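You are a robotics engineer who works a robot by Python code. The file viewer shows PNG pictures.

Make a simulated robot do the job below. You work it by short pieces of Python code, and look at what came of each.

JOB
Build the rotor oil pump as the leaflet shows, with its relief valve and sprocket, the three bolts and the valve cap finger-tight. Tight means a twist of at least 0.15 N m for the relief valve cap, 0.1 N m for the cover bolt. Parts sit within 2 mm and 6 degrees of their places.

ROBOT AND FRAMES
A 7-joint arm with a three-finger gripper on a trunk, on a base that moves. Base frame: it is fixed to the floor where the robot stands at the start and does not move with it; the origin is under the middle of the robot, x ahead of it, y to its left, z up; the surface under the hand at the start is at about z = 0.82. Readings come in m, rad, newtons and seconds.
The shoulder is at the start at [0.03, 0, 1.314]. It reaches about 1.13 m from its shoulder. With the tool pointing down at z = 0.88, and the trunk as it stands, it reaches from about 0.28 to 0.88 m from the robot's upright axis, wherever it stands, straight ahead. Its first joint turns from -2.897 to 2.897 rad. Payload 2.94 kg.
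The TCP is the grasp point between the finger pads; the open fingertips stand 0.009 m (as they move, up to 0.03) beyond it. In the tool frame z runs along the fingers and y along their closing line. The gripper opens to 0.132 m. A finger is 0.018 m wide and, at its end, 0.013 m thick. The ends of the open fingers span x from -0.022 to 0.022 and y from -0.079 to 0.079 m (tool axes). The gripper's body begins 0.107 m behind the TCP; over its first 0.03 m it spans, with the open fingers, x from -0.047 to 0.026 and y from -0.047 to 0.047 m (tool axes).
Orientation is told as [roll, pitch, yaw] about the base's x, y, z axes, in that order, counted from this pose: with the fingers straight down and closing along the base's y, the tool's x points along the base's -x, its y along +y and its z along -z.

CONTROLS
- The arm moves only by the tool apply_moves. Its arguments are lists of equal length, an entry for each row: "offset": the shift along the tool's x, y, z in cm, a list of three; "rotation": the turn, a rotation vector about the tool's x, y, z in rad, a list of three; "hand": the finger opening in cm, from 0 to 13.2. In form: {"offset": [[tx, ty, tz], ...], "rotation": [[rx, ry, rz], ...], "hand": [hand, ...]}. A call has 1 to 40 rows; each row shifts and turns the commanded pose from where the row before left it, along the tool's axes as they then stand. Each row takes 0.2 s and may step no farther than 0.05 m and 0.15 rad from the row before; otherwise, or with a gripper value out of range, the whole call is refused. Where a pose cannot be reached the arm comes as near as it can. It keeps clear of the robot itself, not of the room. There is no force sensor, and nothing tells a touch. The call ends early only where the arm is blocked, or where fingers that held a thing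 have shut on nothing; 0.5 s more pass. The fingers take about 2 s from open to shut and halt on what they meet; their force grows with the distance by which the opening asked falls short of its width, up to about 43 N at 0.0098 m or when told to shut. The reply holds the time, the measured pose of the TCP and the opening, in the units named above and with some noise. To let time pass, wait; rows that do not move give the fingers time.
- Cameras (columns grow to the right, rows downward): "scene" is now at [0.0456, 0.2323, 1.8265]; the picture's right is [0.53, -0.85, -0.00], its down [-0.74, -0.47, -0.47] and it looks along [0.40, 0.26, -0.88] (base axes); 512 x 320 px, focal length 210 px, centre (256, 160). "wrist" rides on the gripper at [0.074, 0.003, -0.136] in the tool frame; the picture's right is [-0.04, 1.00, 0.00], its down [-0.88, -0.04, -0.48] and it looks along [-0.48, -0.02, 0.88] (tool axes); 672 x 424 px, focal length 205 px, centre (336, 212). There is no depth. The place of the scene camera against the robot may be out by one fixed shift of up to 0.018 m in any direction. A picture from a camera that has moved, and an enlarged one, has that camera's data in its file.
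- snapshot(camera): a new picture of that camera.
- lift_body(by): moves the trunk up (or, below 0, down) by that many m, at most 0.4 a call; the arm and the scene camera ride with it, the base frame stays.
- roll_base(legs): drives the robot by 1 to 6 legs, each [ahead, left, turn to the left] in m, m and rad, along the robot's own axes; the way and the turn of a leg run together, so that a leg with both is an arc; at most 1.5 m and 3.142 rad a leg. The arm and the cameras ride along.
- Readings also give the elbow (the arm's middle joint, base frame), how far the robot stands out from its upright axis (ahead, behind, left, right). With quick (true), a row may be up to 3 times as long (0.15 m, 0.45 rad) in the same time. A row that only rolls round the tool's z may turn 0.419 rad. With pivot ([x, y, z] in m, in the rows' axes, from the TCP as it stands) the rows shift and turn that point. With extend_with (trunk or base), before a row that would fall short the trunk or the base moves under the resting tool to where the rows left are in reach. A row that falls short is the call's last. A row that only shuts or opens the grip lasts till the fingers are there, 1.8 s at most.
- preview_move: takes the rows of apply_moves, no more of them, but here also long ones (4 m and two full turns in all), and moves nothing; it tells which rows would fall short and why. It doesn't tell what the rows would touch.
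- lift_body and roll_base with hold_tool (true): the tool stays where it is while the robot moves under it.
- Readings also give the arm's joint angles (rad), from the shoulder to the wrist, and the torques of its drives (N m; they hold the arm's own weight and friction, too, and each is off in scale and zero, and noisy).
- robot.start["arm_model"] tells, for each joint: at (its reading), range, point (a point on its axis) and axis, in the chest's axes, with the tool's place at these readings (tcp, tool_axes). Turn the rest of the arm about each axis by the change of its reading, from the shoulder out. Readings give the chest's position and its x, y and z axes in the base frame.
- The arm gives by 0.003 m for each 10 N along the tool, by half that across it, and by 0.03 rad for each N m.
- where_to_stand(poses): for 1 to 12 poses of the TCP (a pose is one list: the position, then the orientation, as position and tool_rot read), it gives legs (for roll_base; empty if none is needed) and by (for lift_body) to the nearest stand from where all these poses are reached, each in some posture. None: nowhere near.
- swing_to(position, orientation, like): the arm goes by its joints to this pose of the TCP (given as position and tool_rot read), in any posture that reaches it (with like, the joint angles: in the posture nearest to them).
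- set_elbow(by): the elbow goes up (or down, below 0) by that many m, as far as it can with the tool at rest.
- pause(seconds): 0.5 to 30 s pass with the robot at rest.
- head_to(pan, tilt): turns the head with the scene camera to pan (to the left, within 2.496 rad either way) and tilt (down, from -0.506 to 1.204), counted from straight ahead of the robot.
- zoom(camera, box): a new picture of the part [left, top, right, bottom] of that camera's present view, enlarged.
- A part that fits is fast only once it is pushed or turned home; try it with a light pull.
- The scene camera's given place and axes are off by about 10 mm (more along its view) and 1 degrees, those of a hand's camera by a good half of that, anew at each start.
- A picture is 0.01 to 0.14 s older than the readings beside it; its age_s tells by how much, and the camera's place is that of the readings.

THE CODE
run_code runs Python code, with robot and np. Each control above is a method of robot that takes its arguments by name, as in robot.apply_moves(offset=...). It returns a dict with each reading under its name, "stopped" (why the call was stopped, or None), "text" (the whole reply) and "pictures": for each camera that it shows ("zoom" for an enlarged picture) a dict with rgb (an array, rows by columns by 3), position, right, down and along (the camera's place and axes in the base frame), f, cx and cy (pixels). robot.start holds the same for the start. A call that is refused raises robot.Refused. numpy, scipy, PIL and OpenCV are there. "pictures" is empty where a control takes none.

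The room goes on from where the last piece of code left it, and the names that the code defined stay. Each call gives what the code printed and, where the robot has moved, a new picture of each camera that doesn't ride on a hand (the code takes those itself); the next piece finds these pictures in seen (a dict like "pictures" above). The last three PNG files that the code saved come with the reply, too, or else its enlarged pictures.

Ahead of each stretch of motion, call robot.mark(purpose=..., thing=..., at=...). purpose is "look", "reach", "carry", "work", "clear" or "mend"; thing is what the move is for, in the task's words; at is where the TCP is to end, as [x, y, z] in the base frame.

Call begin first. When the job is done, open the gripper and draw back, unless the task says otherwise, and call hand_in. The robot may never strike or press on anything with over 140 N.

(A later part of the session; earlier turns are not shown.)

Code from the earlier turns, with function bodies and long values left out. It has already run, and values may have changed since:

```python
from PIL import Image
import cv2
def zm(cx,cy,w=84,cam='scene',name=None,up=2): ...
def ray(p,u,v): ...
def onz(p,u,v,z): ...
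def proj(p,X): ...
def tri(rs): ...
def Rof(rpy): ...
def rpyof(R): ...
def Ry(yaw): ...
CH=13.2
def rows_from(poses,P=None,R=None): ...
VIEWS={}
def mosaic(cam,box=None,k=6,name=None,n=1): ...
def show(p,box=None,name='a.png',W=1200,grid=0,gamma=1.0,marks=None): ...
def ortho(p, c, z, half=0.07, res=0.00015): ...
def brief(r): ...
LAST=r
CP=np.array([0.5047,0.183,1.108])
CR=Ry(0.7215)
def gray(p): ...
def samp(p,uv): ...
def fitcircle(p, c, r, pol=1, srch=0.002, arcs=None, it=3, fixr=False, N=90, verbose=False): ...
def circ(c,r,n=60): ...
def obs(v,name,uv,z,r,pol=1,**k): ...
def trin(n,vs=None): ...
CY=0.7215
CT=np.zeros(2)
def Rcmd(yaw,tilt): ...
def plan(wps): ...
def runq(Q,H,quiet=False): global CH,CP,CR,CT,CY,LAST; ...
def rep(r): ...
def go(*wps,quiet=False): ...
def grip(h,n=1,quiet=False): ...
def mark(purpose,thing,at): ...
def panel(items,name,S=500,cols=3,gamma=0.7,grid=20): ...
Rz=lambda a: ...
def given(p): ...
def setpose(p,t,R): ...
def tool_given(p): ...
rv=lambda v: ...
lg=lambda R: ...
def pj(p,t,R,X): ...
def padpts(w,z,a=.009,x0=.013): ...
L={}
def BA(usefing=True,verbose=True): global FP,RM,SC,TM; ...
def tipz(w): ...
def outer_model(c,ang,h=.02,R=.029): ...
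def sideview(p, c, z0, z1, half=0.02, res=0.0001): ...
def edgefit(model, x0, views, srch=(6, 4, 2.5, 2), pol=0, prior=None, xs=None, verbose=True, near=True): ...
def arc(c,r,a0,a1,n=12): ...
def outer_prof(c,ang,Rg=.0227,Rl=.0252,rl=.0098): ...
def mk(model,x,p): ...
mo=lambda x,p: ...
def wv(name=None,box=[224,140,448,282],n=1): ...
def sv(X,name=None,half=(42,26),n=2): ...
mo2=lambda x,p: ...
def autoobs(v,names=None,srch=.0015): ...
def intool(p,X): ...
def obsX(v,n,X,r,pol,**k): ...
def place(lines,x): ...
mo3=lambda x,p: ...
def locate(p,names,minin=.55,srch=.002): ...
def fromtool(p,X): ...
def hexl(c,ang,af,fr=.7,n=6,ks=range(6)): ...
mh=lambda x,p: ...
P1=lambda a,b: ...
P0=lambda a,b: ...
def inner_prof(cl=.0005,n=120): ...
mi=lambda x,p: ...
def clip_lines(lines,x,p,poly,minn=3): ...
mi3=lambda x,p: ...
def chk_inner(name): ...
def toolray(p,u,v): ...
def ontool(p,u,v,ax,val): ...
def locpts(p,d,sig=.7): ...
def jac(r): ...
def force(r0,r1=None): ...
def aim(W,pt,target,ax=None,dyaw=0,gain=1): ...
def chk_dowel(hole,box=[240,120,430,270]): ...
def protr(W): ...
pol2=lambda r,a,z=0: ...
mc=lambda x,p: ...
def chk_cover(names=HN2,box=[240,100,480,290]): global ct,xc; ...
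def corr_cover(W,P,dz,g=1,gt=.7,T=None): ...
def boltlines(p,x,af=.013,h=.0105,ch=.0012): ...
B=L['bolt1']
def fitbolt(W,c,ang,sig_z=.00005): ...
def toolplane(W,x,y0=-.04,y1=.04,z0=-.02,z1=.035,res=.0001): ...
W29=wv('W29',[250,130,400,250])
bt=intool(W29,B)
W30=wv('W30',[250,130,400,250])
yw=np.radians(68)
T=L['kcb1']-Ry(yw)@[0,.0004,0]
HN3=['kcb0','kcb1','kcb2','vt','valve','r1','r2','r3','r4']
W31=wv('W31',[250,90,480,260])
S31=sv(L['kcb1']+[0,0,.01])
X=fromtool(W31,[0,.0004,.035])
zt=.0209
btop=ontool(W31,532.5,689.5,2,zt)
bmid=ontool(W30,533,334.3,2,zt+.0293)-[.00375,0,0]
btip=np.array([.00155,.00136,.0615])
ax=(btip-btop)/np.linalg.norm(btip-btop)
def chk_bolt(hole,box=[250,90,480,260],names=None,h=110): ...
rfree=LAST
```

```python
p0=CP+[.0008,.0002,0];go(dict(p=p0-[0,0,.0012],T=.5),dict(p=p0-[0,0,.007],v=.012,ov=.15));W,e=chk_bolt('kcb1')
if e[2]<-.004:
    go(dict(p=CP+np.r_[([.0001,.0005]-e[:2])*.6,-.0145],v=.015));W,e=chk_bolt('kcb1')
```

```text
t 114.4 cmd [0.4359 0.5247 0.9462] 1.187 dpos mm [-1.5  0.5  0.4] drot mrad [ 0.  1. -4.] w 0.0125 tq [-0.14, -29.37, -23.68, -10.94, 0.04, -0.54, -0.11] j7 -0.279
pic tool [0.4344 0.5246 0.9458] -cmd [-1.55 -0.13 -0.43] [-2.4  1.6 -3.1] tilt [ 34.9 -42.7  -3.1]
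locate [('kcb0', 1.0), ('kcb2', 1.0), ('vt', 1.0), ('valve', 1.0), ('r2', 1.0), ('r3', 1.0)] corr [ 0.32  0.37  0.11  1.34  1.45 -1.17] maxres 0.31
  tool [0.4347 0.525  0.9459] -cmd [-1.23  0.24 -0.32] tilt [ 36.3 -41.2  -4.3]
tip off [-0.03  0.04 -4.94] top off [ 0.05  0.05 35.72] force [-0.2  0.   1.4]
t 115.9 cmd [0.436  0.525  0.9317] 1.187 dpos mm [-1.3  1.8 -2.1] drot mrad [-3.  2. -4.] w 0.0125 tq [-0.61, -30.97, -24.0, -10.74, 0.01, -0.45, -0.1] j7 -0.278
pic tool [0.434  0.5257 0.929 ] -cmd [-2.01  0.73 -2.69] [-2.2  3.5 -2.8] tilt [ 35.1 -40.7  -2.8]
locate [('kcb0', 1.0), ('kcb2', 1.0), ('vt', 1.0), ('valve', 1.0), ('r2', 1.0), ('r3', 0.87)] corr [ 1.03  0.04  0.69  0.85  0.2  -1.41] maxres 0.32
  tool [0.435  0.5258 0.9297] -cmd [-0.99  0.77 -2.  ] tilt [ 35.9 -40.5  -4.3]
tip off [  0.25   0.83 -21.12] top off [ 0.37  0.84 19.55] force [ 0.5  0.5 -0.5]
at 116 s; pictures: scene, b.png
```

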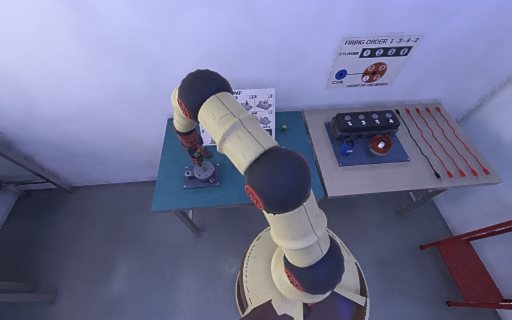

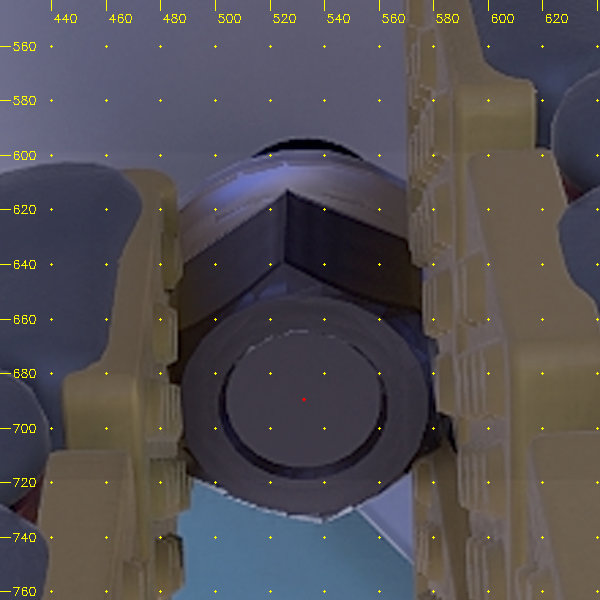

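```python
go(dict(p=CP+[-.0001,-.0002,-.007],v=.012));W,e=chk_bolt('kcb1')
```

```text
t 116.6 cmd [0.4359 0.5248 0.9247] 1.187 dpos mm [-0.7 -0.7  2.1] drot mrad [ 1.  3. -3.] w 0.0125 tq [-1.51, -28.07, -22.66, -9.8, 0.21, -0.44, -0.17] j7 -0.278
pic tool [0.4345 0.5266 0.9258] -cmd [-1.39  1.75  1.08] [ 0.2  1.  -2.6] tilt [ 37.5 -43.2  -2.6]
locate [('kcb0', 1.0), ('kcb2', 1.0), ('vt', 1.0), ('valve', 1.0), ('r2', 1.0), ('r3', 0.92)] corr [ 0.29 -1.14  0.1   0.53  1.44 -1.72] maxres 0.38
  tool [0.4348 0.5254 0.9259] -cmd [-1.1   0.61  1.18] tilt [ 38.  -41.8  -4.4]
tip off [  0.11   0.59 -24.94] top off [ 0.18  0.52 15.73] force [ 1.5 -0.6  3.3]
at 117 s; pictures: scene, b.png
```

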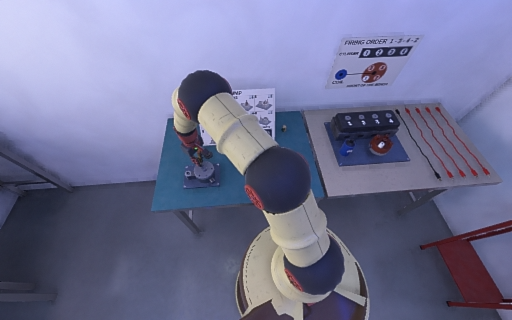

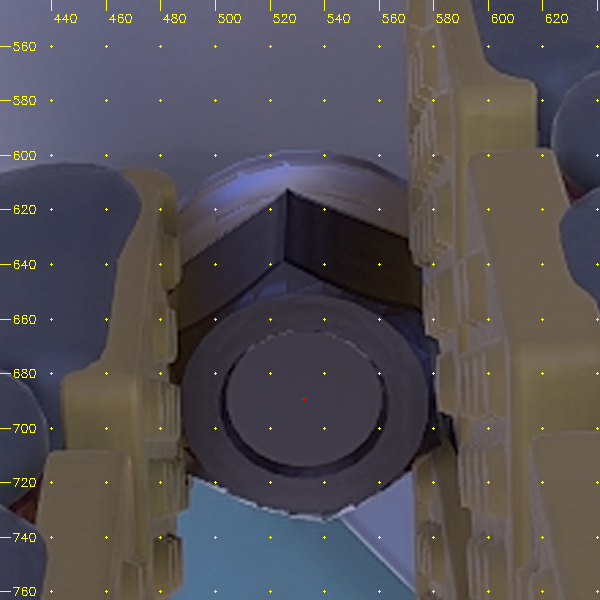

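```python
def turnQ(pt,ang,dz=0,step=.14,shift=(0,0)):
    n=max(2,int(np.ceil(abs(ang)/step+1)));w_=np.ones(n);w_[0]=w_[-1]=.5;fr=np.cumsum(w_)/w_.sum();piv=CP+CR@pt;Q=[]
    for f in fr:
        a=ang*f;tl=(Rz(a)@np.r_[CT,0])[:2];R=Rcmd(CY+a,tl);Q.append(np.r_[piv+np.r_[shift,dz]*f-R@pt,CY+a,tl])
    return Q
def turn(pt,ang,dz=0,**k): Q=turnQ(pt,ang,dz,**k);return runq(Q,[CH]*len(Q))
mark('work','cover bolt',CP)
BOX=[190,90,480,290]
turn(btop,-np.pi/2,-.0004);W,e=chk_bolt('kcb1',BOX);show(W,name='a.png',gamma=.7,W=900)
```

```text
t 119.6 cmd [0.4354 0.527  0.9243] -0.384 dpos mm [-0.5 -0.3  2.2] drot mrad [-2.  1.  3.] w 0.0125 tq [0.84, -29.5, -22.68, -9.73, -0.22, -0.45, -0.08] j7 1.363
pic tool [0.4348 0.5277 0.9259] -cmd [-0.59  0.7   1.64] [1.5 2.8 5. ] tilt [-42.6 -34.6   5. ]
locate [('kcb0', 1.0), ('kcb2', 1.0), ('valve', 1.0), ('r4', 1.0)] corr [-0.51 -0.04 -0.19 -1.58  0.14 -0.51] maxres 0.24
  tool [0.4343 0.5276 0.9257] -cmd [-1.1   0.66  1.46] tilt [-44.2 -34.5   4.6]
tip off [  0.08   0.53 -25.06] top off [ 0.16  0.57 15.6 ] force [-0.9  1.6  2.3]
at 120 s; pictures: scene, b.png, a.png
```

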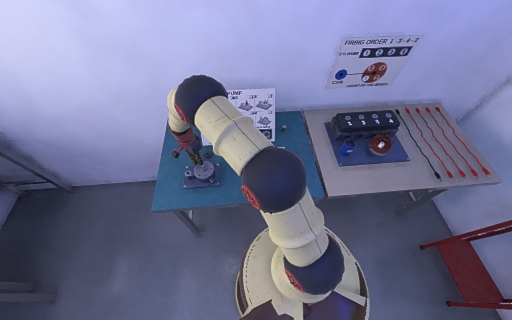

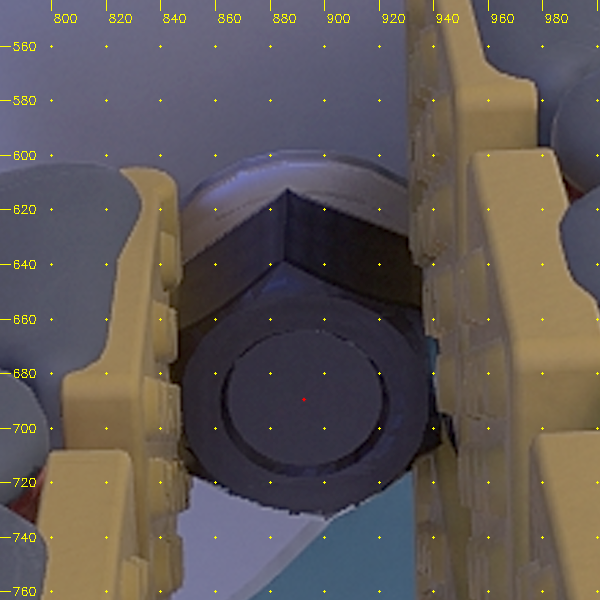

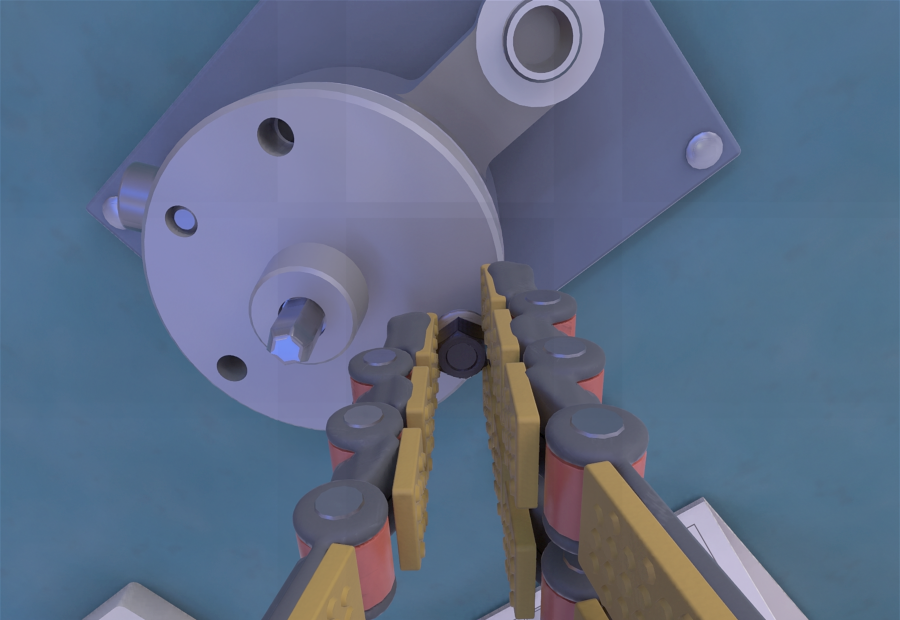

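```python
Wvalve=W
Q=turnQ(btop,-np.pi/2,-.0003);print(robot.preview_move(**rows_from([(q[:3],Rcmd(q[3],q[4:]),CH) for q in Q]))['text'])
runq(Q,[CH]*len(Q));W,e=chk_bolt('kcb1',[190,120,440,300]);show(W,name='a.png',gamma=.7,W=900)
p=sv(L['kcb1']+[0,0,.01]);show(p,name='c.png',gamma=.7,W=900)
```

```text
every row is in reach
t 122.5 cmd [0.4376 0.5275 0.924 ] -1.955 dpos mm [-1.2  0.1  1.6] drot mrad [-2. -0. -4.] w 0.0125 tq [-1.68, -29.63, -23.58, -11.51, 0.35, -0.78, -0.15] j7 2.833
pic tool [0.4357 0.5281 0.9266] -cmd [-1.9   0.59  2.59] [-1.4 -0.4 -5.1] tilt [-38.7  43.9  -5.2]
locate [('kcb2', 1.0), ('valve', 1.0), ('r2', 1.0), ('r3', 0.94)] corr [ 0.74  0.2  -1.34 -0.92  0.65  1.21] maxres 0.62
  tool [0.4364 0.5283 0.9252] -cmd [-1.17  0.78  1.25] tilt [-39.6  44.5  -3.9]
tip off [  0.1    0.51 -25.56] top off [ 0.15  0.64 15.1 ] force [ 0.8 -1.9  1.8]
at 122 s; pictures: scene, b.png, a.png, c.png
```

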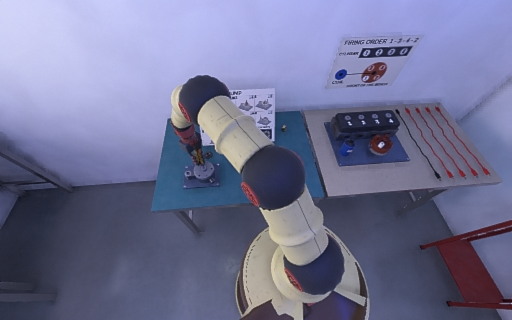

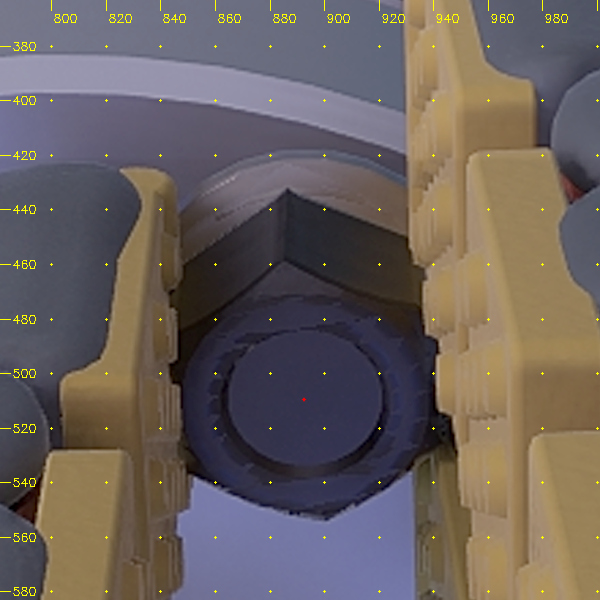

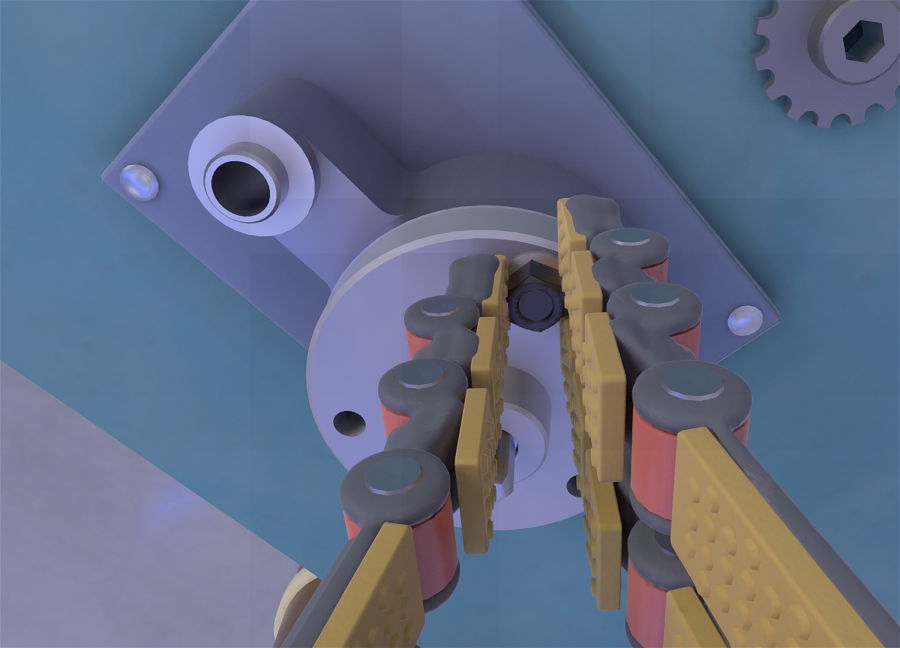

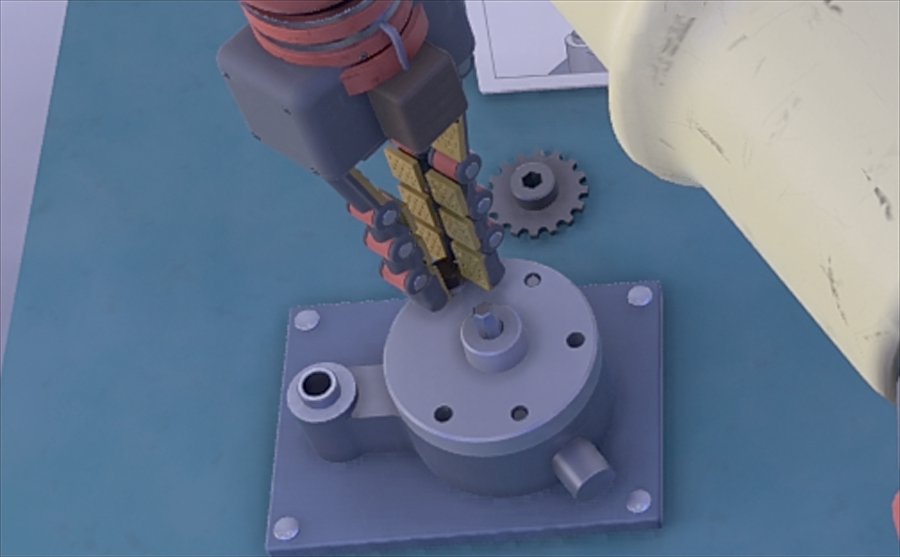

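```python
def rollQ(q,ang,step=.3):
    n=max(2,int(np.ceil(abs(ang)/step+1)));w_=np.ones(n);w_[0]=w_[-1]=.5;fr=np.cumsum(w_)/w_.sum()
    return [q+np.array([0,0,0,ang*f,0,0]) for f in fr]
def curq(): return np.r_[CP,CY,CT]
AX=L['kcb1']+[.00012,.00056,0];OFF=np.array([-.0010,.0006,-.0002])
btop=np.array([-.0001,.0003,.0207]);btip=btop+[0,0,.0406]
y1=CY+np.pi;P1_=AX+[0,0,.0151]-Ry(y1)@btop-OFF
q0=curq();qa=np.r_[P1_,CY+.33,.003,-.001]
Q=[q0]+[q0+(qa-q0)*f for f in(.25,.62,1)]+rollQ(qa,y1-qa[3],.36)
runq(Q,[2.0]*len(Q));rfree=LAST
W,e=chk_bolt('kcb1')
```

```text
t 126.1 cmd [0.4368 0.526  0.9253] 1.187 dpos mm [-2.2  0.7  0.5] drot mrad [-5.  2.  1.] w 0.0197 tq [-0.91, -31.62, -24.19, -10.87, -0.03, -0.44, -0.05] j7 -0.302
pic tool [0.4355 0.5268 0.9264] -cmd [-1.32  0.78  1.11] [-5.2  2.2 -1.5] tilt [-2.2  1.2 -1.5]
locate [('kcb0', 1.0), ('kcb2', 1.0), ('vt', 1.0), ('valve', 1.0), ('r2', 1.0), ('r3', 0.96)] corr [-0.11 -0.45 -0.92  1.23  0.86  1.24] maxres 0.33
  tool [0.4354 0.5263 0.9255] -cmd [-1.43  0.33  0.19] tilt [-1.   2.1 -0.2]
tip off [ -0.44   0.23 -25.1 ] top off [-0.35  0.27 15.49] force [-0. -0. -0.]
at 126 s; pictures: scene, b.png
```

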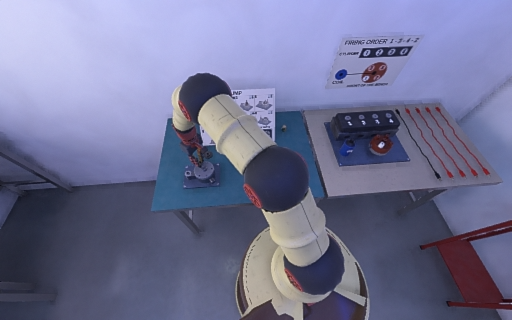

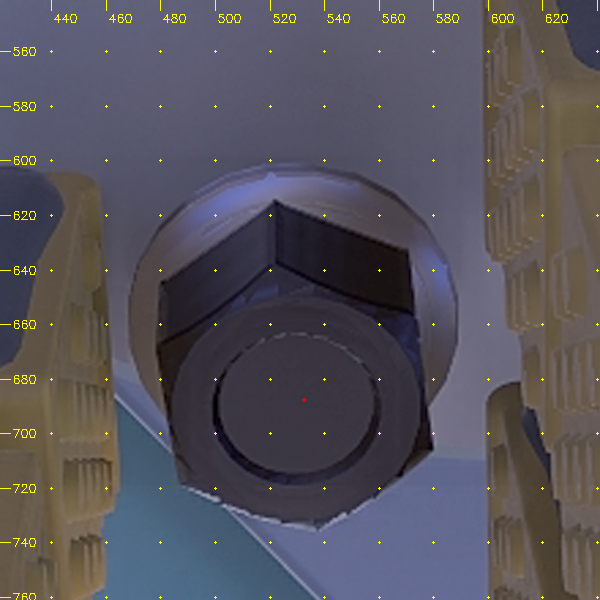

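```python
def stroke(ang,dz,h=.9,pre=(0,0,0),back=0,hopen=2.0,step=.3):
    q=curq();Q=[];H=[]
    if back:
        Q=[q]+rollQ(q,back,.38);H=[hopen]*len(Q);q=Q[-1]
    if np.any(pre):
        q=q+np.r_[pre,0,0,0];Q.append(q);H.append(H[-1] if H else CH)
    if (H[-1] if H else CH)!=h: Q.append(q);H.append(h)
    R_=rollQ(q,ang,step);a0=R_[0][3]-q[3]
    if abs(a0)>.14: R_[0][3]=q[3]+np.sign(a0)*.14
    R_=[x+np.array([0,0,dz,0,0,0]) for x in R_]
    return runq(Q+R_,H+[h]*len(R_))
BOXE=[190,120,440,300]
stroke(-np.pi,-.0006,pre=[.0004,.00025,-.0004]);W,e=chk_bolt('kcb1',BOXE)
stroke(-np.pi,-.0006,back=np.pi);W,e=chk_bolt('kcb1',BOXE)
```

```text
t 129.7 cmd [0.4372 0.5262 0.9243] -1.955 dpos mm [-2.2  1.1 -0.1] drot mrad [-9.  5. -3.] w 0.0133 tq [-1.24, -30.81, -24.32, -11.3, -0.02, -1.05, -0.07] j7 2.845
pic tool [0.4353 0.5282 0.9242] -cmd [-1.89  1.91 -0.06] [-6.7  3.8 -2.3] tilt [-3.7  2.8 -2.3]
locate [('kcb2', 1.0), ('vt', 1.0), ('valve', 1.0), ('r2', 1.0), ('r3', 0.99)] corr [-0.03 -0.88  0.37 -2.53  1.58 -1.51] maxres 0.6
  tool [0.4353 0.5273 0.9246] -cmd [-1.92  1.03  0.3 ] tilt [-6.2  4.3 -3.9]
tip off [ -0.18   0.45 -25.99] top off [-0.01  0.7  14.6 ] force [-1.2 -1.8  2.5]
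t 136.3 cmd [0.4372 0.5262 0.9237] -1.955 dpos mm [-2.3  0.7  0. ] drot mrad [ 0.  4. -2.] w 0.0133 tq [-0.78, -30.06, -23.61, -11.02, 0.01, -0.77, -0.04] j7 2.838
pic tool [0.4355 0.5257 0.9242] -cmd [-1.74 -0.54  0.53] [ 0.4  2.8 -2.1] tilt [ 3.4  1.8 -2.1]
locate [('kcb2', 1.0), ('vt', 1.0), ('valve', 1.0), ('r2', 1.0), ('r3', 0.98)] corr [-0.23  1.15 -0.04 -2.04  1.38 -1.11] maxres 0.59
  tool [0.4352 0.5269 0.9242] -cmd [-1.97  0.62  0.49] tilt [ 1.4  3.2 -3.2]
tip off [ -0.17   0.5  -26.41] top off [-0.04  0.44 14.19] force [-0.8 -1.1  2.8]
at 136 s; pictures: scene, b.png
```

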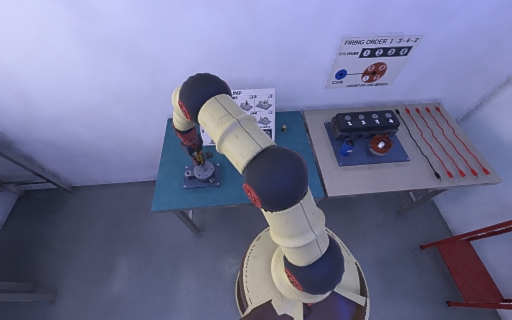

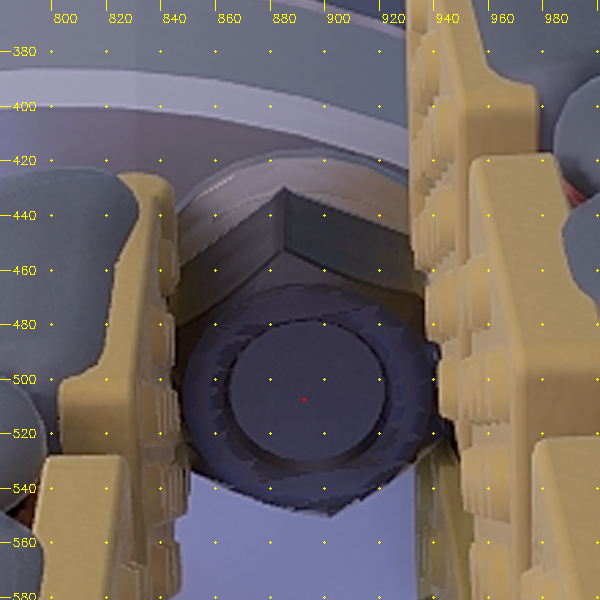

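```python
def hexang(W,pt,ang0):
    # hex angle relative to the tool from the two near lower edges and two far upper edges
    c=fromtool(W,pt);best=None
    lines=hexl([0,0,-.0104],0,.0129,.55,7,[1,2])+hexl([0,0,-.0002],0,.0129,.5,7,[4,5])
    mb=lambda x,p:place(lines,[*x[:4],0,0]);yaw=rpyof(W['tool'][1])[2]
    x=edgefit(mb,np.r_[c,yaw+np.pi/2+np.radians(ang0)],[W],srch=(8,4,2),pol=1,prior=[.002,.002,.0001,.3],verbose=False)
    return round(float(np.degrees(x[3]-yaw-np.pi/2)),1)
def tq7(): return LAST['joint torques'][6]
stroke(-np.pi/2,-.0004,back=np.pi);W,e=chk_bolt('kcb1',BOX);print(hexang(W,btop,6))
if abs(tq7()+.08)<.15:
    stroke(-np.pi/2,-.0003);W,e=chk_bolt('kcb1',BOXE);print(hexang(W,btop,6))
```

```text
t 142.0 cmd [0.4372 0.5262 0.9233] -0.384 dpos mm [-2.2 -0.2  0.2] drot mrad [-6. -4. -1.] w 0.0133 tq [-2.03, -30.32, -24.23, -11.33, 0.46, -0.94, -0.2] j7 1.279
pic tool [0.435  0.5252 0.9247] -cmd [-2.23 -1.03  1.42] [-6.7 -0.5 -1.9] tilt [-3.7 -1.5 -1.9]
locate [('kcb0', 1.0), ('kcb2', 1.0), ('valve', 1.0), ('r4', 1.0)] corr [ 0.53  1.21 -0.98  1.19  0.03  1.97] maxres 0.21
  tool [0.4355 0.5264 0.9237] -cmd [-1.7   0.18  0.44] tilt [-2.5 -1.5  0.1]
tip off [  0.36   0.28 -26.86] top off [ 0.3   0.38 13.74] force [ 0.7 -3.1  2.6]
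13.8
t 143.7 cmd [0.4372 0.5262 0.923 ] -1.955 dpos mm [-2.6  0.2  0.4] drot mrad [-9.  3.  2.] w 0.0133 tq [-0.49, -31.15, -24.27, -10.96, 0.04, -1.05, -0.18] j7 2.841
pic tool [0.4348 0.5271 0.9232] -cmd [-2.44  0.84  0.24] [-6.8  3.6  2.5] tilt [-3.8  2.6  2.5]
locate [('kcb2', 1.0), ('vt', 1.0), ('valve', 1.0), ('r2', 1.0), ('r3', 0.88)] corr [ 0.53  0.1   0.12 -0.89  1.49  1.08] maxres 0.52
  tool [0.4353 0.5272 0.9234] -cmd [-1.92  0.94  0.36] tilt [-4.7  4.1  3.6]
tip off [ -0.17   0.45 -27.23] top off [ 0.    0.64 13.37] force [-1.3 -1.5  2.4]
14.8
at 144 s; pictures: scene, b.png
```

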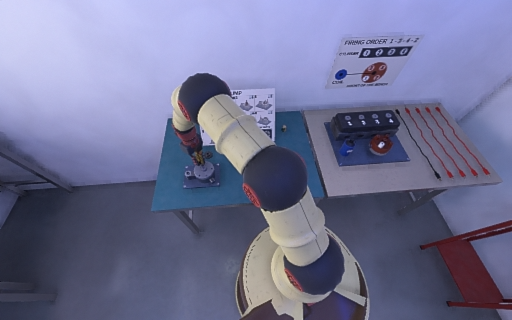

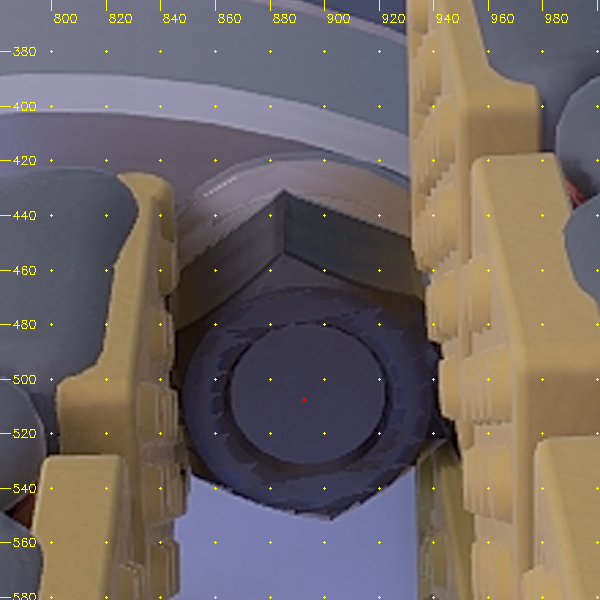

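```python
def headpic(name=None):
    W=mosaic('wrist',[280,165,392,235]);t,R=tool_given(W);setpose(W,t+R@TM,R@RM);W['tool']=(t,R);return W
def headortho(W,pt,h=.012):
    X,Y=np.meshgrid(np.arange(h,-h,-.00008),np.arange(-h,h,.00008),indexing='ij');t,R=W['tool'];uv=proj(W,(np.stack([X,Y,0*X],-1)+pt)@R.T+t).astype(np.float32)-.5
    im=cv2.remap(W['rgb'],uv[...,0],uv[...,1],cv2.INTER_CUBIC);return (255*(im/255)**.5).astype(np.uint8)
ims=[headortho(W,btop)]
for i in range(3):
    stroke(-np.pi/3,-.0002,back=np.pi if i==0 else 0,step=.2);Wh=headpic();ims.append(headortho(Wh,btop));a=hexang(Wh,btop,12);print('hex',a)
    if tq7()>.1 or tq7()<-.28 or abs(a-14)>6: break
Image.fromarray(np.hstack(ims)).save('a.png')
```

```text
t 149.5 cmd [0.4372 0.5262 0.9228] 0.14 dpos mm [-2.1 -0.3  0.2] drot mrad [-4. -3. -5.] w 0.0126 tq [-1.07, -30.49, -24.15, -11.44, 0.14, -1.0, -0.01] j7 0.756
hex 7.4
at 149 s; pictures: scene, a.png
```

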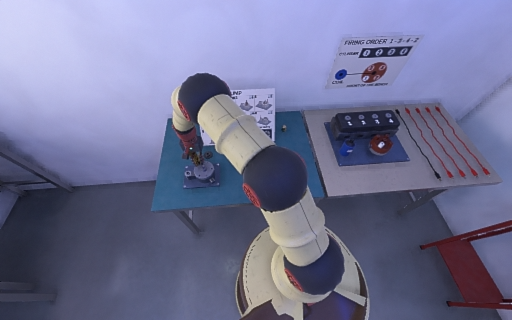

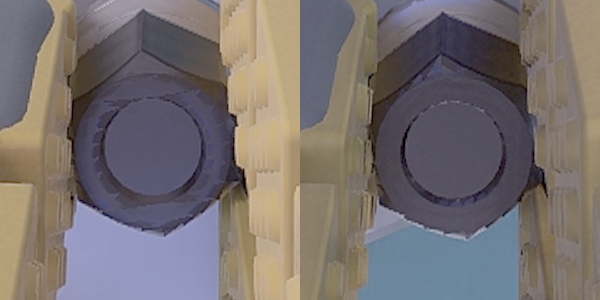

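```python
for i in range(2):
    stroke(-np.pi/3,-.0002,step=.2);Wh=headpic();ims.append(headortho(Wh,btop))
    if tq7()>.08 or LAST['width']>.0138: break
Image.fromarray(np.hstack(ims)).save('a.png')
```

```text
t 151.2 cmd [0.4372 0.5262 0.9226] -0.908 dpos mm [-2.3 -1.1  0.6] drot mrad [-7.  1. -0.] w 0.0126 tq [-0.68, -30.02, -22.88, -9.93, 0.22, -0.39, -0.17] j7 1.805
t 152.9 cmd [0.4372 0.5262 0.9224] -1.955 dpos mm [-2.4 -0.7  0.7] drot mrad [-5.  1.  2.] w 0.0126 tq [1.31, -29.64, -23.7, -10.93, -0.23, -0.64, -0.07] j7 2.838
at 153 s; pictures: scene, a.png
```

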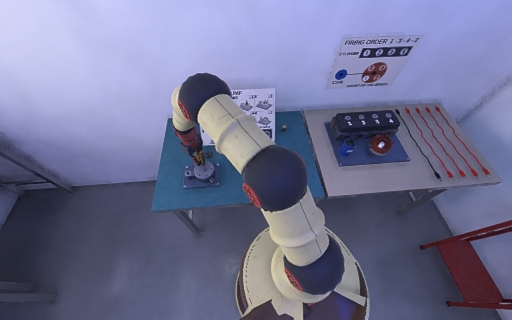

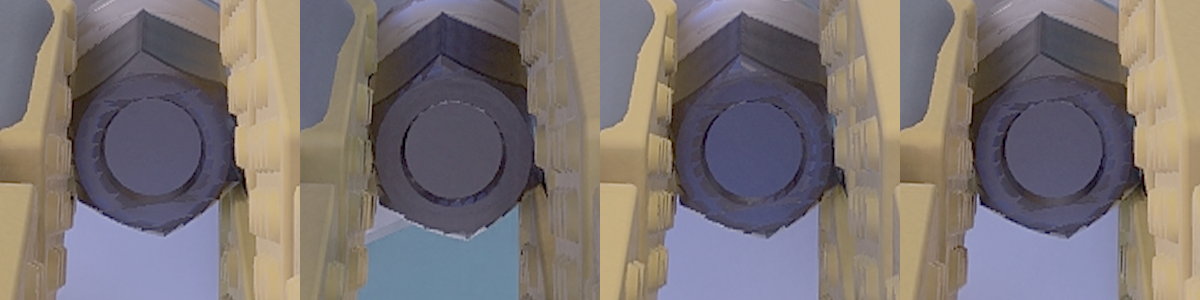

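```python
W,e=chk_bolt('kcb1',BOXE)
ims=[]
for i in range(5):
    stroke(-np.pi/5,-.00012,back=np.pi if i==0 else 0,step=.2);Wh=headpic();ims.append(headortho(Wh,btop))
    if tq7()>.07 or LAST['width']>.0138: break
W,e=chk_bolt('kcb1',BOX)
Image.fromarray(np.hstack(ims)).save('a.png')
```

```text
pic tool [0.4353 0.5274 0.9218] -cmd [-1.86  1.12 -0.64] [-1.9  2.   2. ] tilt [1.1 1.  2. ]
locate [('kcb2', 1.0), ('vt', 1.0), ('valve', 1.0), ('r2', 1.0), ('r3', 0.9)] corr [-0.13 -0.17  1.01 -2.87  0.11 -0.01] maxres 0.73
  tool [0.4352 0.5272 0.9228] -cmd [-1.99  0.96  0.37] tilt [-1.8  1.1  2. ]
tip off [ -0.06   0.65 -27.83] top off [-0.01  0.72 12.77] force [-2.3  0.6  2.6]
t 157.9 cmd [0.4372 0.5262 0.9223] 0.559 dpos mm [-0.2  1.   1.1] drot mrad [-4. -7. -1.] w 0.0129 tq [-2.3, -31.23, -23.5, -10.38, 0.6, -0.28, -0.12] j7 0.337
t 159.2 cmd [0.4372 0.5262 0.9222] -0.07 dpos mm [-0.5  0.8  1.3] drot mrad [-6. -6. -2.] w 0.0129 tq [-4.17, -30.0, -23.9, -11.22, 0.85, -0.8, -0.12] j7 0.976
t 160.6 cmd [0.4372 0.5262 0.922 ] -0.698 dpos mm [-1.6  0.5  0.7] drot mrad [-7. -2. -2.] w 0.0129 tq [-1.09, -31.98, -25.07, -12.03, 0.15, -1.15, -0.14] j7 1.59
t 161.9 cmd [0.4372 0.5262 0.9219] -1.326 dpos mm [-2.   0.7  0.7] drot mrad [-8. -5. -1.] w 0.0129 tq [-0.61, -30.23, -24.57, -11.98, 0.12, -1.08, -0.09] j7 2.224
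t 163.2 cmd [0.4372 0.5262 0.9218] -1.955 dpos mm [-2.9  0.5  1.7] drot mrad [-9.  0.  3.] w 0.0129 tq [-0.85, -30.99, -24.53, -11.32, 0.0, -1.39, -0.2] j7 2.843
pic tool [0.4353 0.5276 0.9218] -cmd [-1.93  1.37 -0.01] [-5.9  0.6  2.5] tilt [-2.9 -0.4  2.5]
locate [('kcb2', 1.0), ('vt', 1.0), ('valve', 1.0), ('r2', 1.0), ('r3', 0.97)] corr [-0.18 -0.36  0.39 -1.69  1.65 -0.49] maxres 0.55
  tool [0.4351 0.5272 0.9222] -cmd [-2.11  1.    0.37] tilt [-4.6  1.3  2.1]
tip off [ -0.19   0.52 -28.43] top off [-0.14  0.71 12.17] force [-2.  -2.5  3.5]
at 163 s; pictures: scene, b.png, a.png
```

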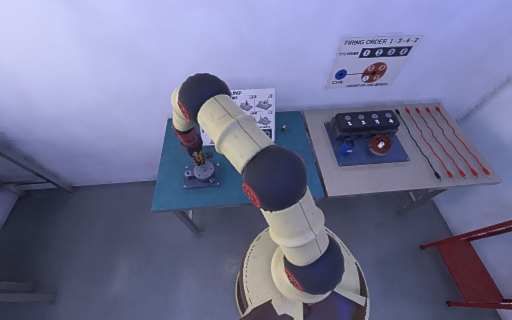

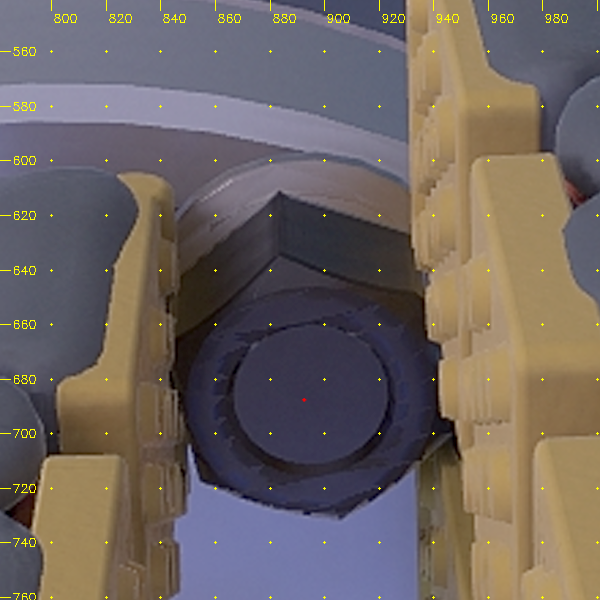

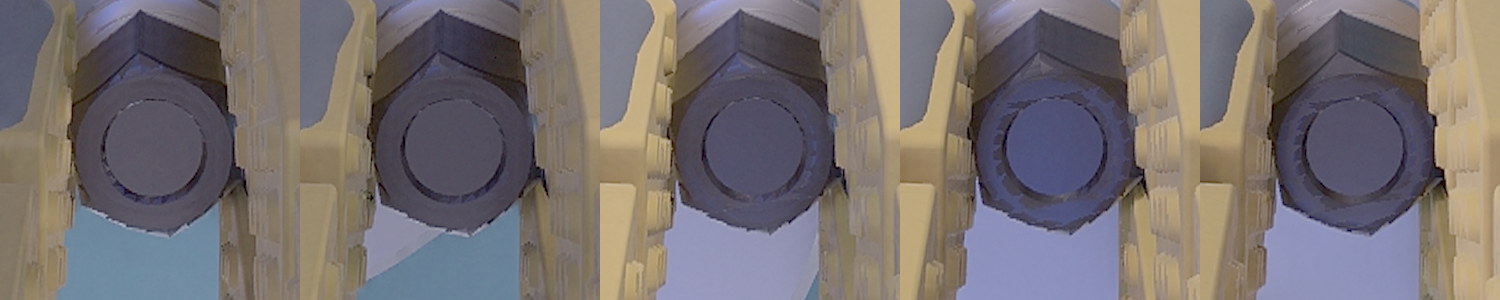

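```python
ims=[]
for i in range(5):
    stroke(-np.radians(30),-.0001,back=np.pi if i==0 else 0,step=.2);Wh=headpic();ims.append(headortho(Wh,btop))
    d=np.abs(cv2.GaussianBlur(ims[-1],(0,0),2).astype(float)[5:80,100:200]-cv2.GaussianBlur(ims[0],(0,0),2)[5:80,100:200]).mean();print(d)
    if tq7()>.04 or abs(LAST['width']-.0129)>.0007 or i==1: break
Image.fromarray(np.hstack(ims)).save('a.png')
```

```text
t 168.0 cmd [0.4372 0.5262 0.9217] 0.663 dpos mm [-2.  -0.6  1.1] drot mrad [ 1.  0. -3.] w 0.0129 tq [-2.58, -30.49, -24.16, -10.53, 0.44, 0.05, -0.27] j7 0.225
0.0
t 169.1 cmd [0.4372 0.5262 0.9216] 0.14 dpos mm [-2.4 -0.7  1.2] drot mrad [-7. -9. -6.] w 0.0129 tq [-3.3, -30.03, -23.12, -10.06, 0.56, -0.3, -0.06] j7 0.768
7.786488888888889
at 169 s; pictures: scene, a.png
```

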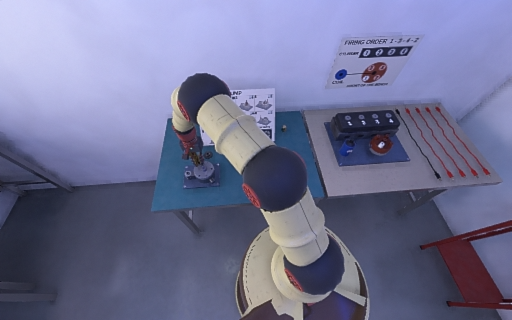

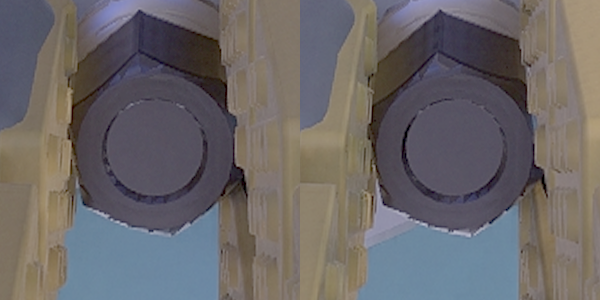

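```python
for i in range(4):
    stroke(-np.radians(30),-.0001,step=.2);Wh=headpic();ims.append(headortho(Wh,btop))
    if tq7()>.03 or abs(LAST['width']-.0129)>.0007: break
W,e=chk_bolt('kcb1',BOX)
Image.fromarray(np.hstack(ims)).save('a.png')
```

```text
t 170.3 cmd [0.4372 0.5262 0.9215] -0.384 dpos mm [-2.1 -0.   0.5] drot mrad [-8. -3. -4.] w 0.0129 tq [-1.34, -30.21, -24.21, -11.61, 0.38, -0.8, -0.2] j7 1.285
t 171.4 cmd [0.4372 0.5262 0.9214] -0.908 dpos mm [-2.4 -0.1  0.5] drot mrad [-4.  1. -5.] w 0.0129 tq [-1.42, -30.1, -24.04, -10.97, 0.35, -0.96, -0.16] j7 1.801
t 172.5 cmd [0.4372 0.5262 0.9213] -1.431 dpos mm [-2.5  0.2  0.6] drot mrad [-4.  4. -4.] w 0.0129 tq [-1.15, -32.06, -25.07, -12.0, -0.05, -0.93, -0.1] j7 2.318
t 173.6 cmd [0.4372 0.5262 0.9212] -1.955 dpos mm [-3.1  1.5  0.1] drot mrad [-5. -2. -2.] w 0.0129 tq [-0.22, -30.31, -24.82, -12.09, -0.01, -1.17, -0.16] j7 2.854
pic tool [0.4343 0.5263 0.9219] -cmd [-2.86  0.03  0.67] [-5.1 -4.6 -2.6] tilt [-2.1 -5.6 -2.6]
locate [('kcb2', 1.0), ('vt', 1.0), ('valve', 1.0), ('r2', 1.0), ('r3', 0.94)] corr [ 0.53  1.03 -0.25 -1.26  2.55 -1.81] maxres 0.6
  tool [0.4349 0.5273 0.9216] -cmd [-2.32  1.05  0.42] tilt [-3.4 -3.1 -4.4]
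tip off [ -0.13   0.64 -28.98] top off [-0.26  0.78 11.62] force [-2.2 -2.1  2.7]
at 174 s; pictures: scene, b.png, a.png
```

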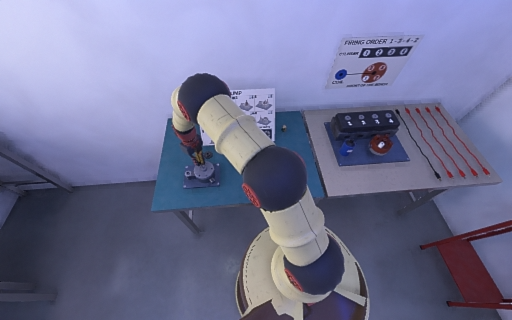

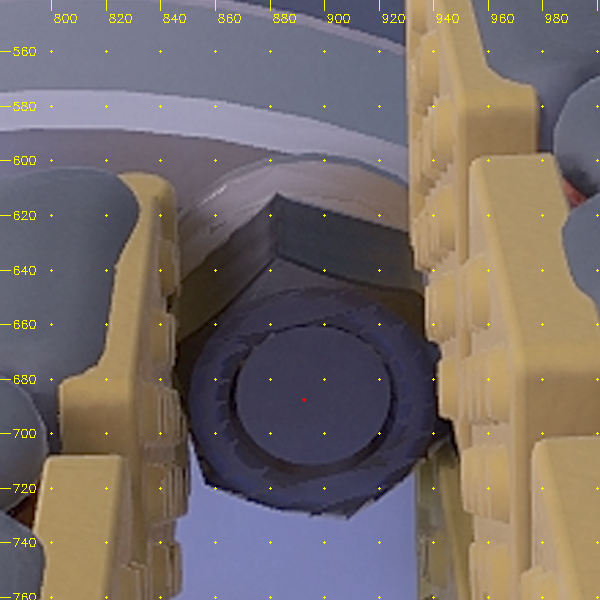

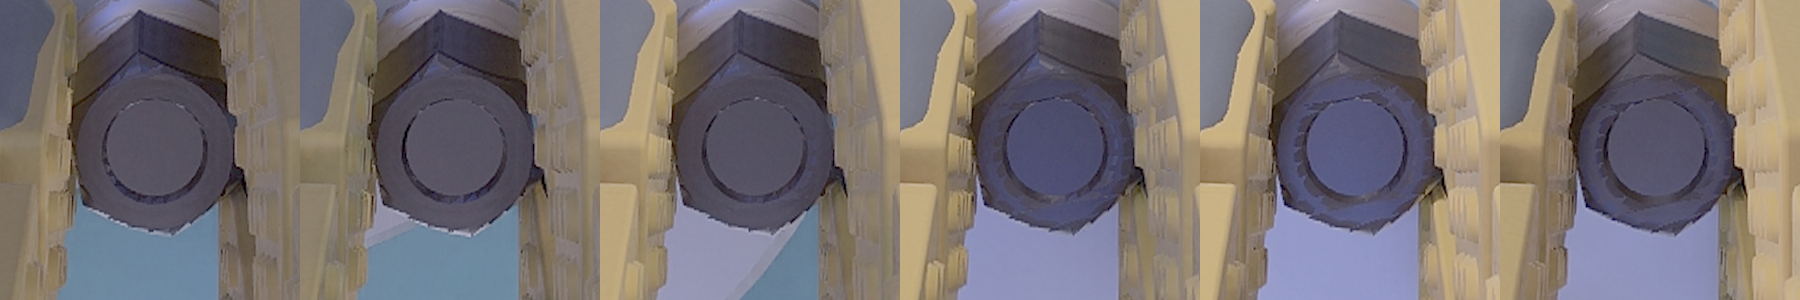

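```python
ims=[]
for i in range(4):
    stroke(-np.radians(32),-.0001,back=np.radians(130) if i==0 else 0,step=.2,pre=[.0002,-.0002,0] if i==0 else [0,0,0]);Wh=headpic();ims.append(headortho(Wh,btop))
    if tq7()>.03 or abs(LAST['width']-.0129)>.0007: break
W,e=chk_bolt('kcb1',BOX)
Image.fromarray(np.hstack(ims)).save('a.png')
```

```text
t 178.1 cmd [0.4374 0.526  0.9211] -0.244 dpos mm [-1.6  0.3  1.8] drot mrad [-8. -6. -3.] w 0.013 tq [-1.99, -29.94, -23.34, -9.93, 0.54, -0.48, -0.16] j7 1.15
t 179.2 cmd [0.4374 0.526  0.921 ] -0.803 dpos mm [-1.8 -0.   1.9] drot mrad [-5. -4. -2.] w 0.013 tq [-1.22, -29.78, -23.77, -10.96, 0.37, -0.92, -0.07] j7 1.7
t 180.4 cmd [0.4374 0.526  0.9209] -1.361 dpos mm [-2.  -0.   1.9] drot mrad [-11.   3.  -4.] w 0.013 tq [-1.23, -29.66, -23.73, -11.31, 0.02, -0.81, -0.19] j7 2.25
t 181.6 cmd [0.4374 0.526  0.9208] -1.92 dpos mm [-1.6  0.1  0.6] drot mrad [-4.  1. -1.] w 0.013 tq [-0.56, -30.36, -24.62, -11.82, 0.02, -1.1, -0.07] j7 2.806
pic tool [0.4356 0.527  0.9211] -cmd [-1.8   1.    0.33] [-3.2  1.6 -0.5] tilt [-0.2  0.6 -0.5]
locate [('kcb0', 0.79), ('kcb2', 1.0), ('vt', 1.0), ('valve', 1.0), ('r2', 1.0), ('r3', 0.93)] corr [-0.25 -0.46  0.21 -2.29  0.61 -0.17] maxres 0.68
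  tool [0.4353 0.5266 0.9213] -cmd [-2.05  0.54  0.54] tilt [-2.5  1.2 -0.7]
tip off [  0.08  -0.   -29.26] top off [ 0.13  0.1  11.34] force [-1.7 -2.   2.6]
at 182 s; pictures: scene, b.png, a.png
```

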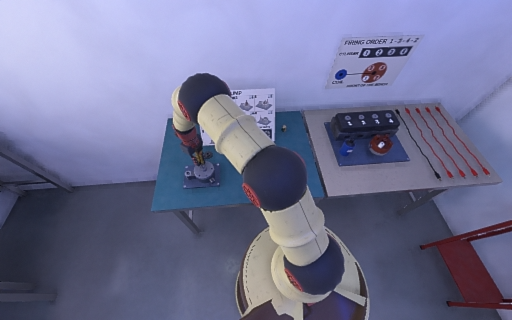

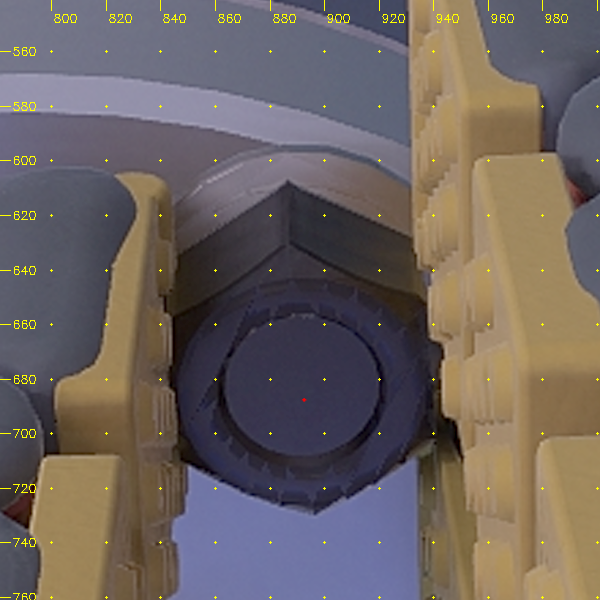

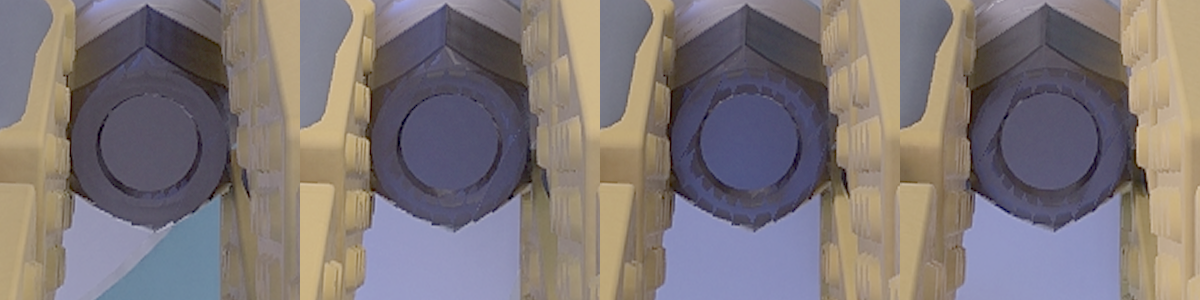

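```python
S32=sv(L['kcb1']+[0,0,.01],n=4);locate(S32,[n for n in HN3 if n!='kcb1'])
panel([(S32,proj(S32,AX+[0,0,.006]),22,[proj(S32,circ(AX+[0,0,.0008],.0087,24)),proj(S32,circ(AX+[0,0,.0117],.004,12))]),(S32,proj(S32,AX+[0,0,.006]),22)],'a.png',S=600,cols=2,grid=0,gamma=.5)
def sv2(p,c,z0,z1,half=.012,res=.00005):
    im=sideview(p,c,z0,z1,half,res);im=(255*(im/255)**.5).astype(np.uint8);st=int(round(.001/res));im[::st,:8]=255;im[::5*st,::6]=255;return im
Image.fromarray(np.hstack([sv2(VIEWS['W3'],L['bolt1'],L['bolt1'][2]-.025,L['bolt1'][2]+.015),sv2(VIEWS['W2'],L['bolt1'],L['bolt1'][2]-.025,L['bolt1'][2]+.015),sv2(W29,L['bolt1'],L['bolt1'][2]-.035,L['bolt1'][2]+.005),sv2(W,AX,AX[2]+.0117-.035,AX[2]+.0117+.005)][i][:800] for i in range(4)) if False else np.hstack([x[:800] for x in [sv2(VIEWS['W3'],L['bolt1'],L['bolt1'][2]-.025,L['bolt1'][2]+.015),sv2(W29,L['bolt1'],L['bolt1'][2]-.035,L['bolt1'][2]+.005),sv2(W,AX,AX[2]+.0117-.035,AX[2]+.0117+.005)]])).save('b.png')
```

```text
locate [('kcb0', 1.0), ('kcb2', 1.0), ('vt', 1.0), ('valve', 1.0), ('r1', 0.87), ('r2', 1.0), ('r3', 1.0), ('r4', 1.0)] corr [ 0.11 -0.   -0.1   0.02 -0.13 -0.15] maxres 0.32
at 182 s; pictures: a.png, b.png
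```

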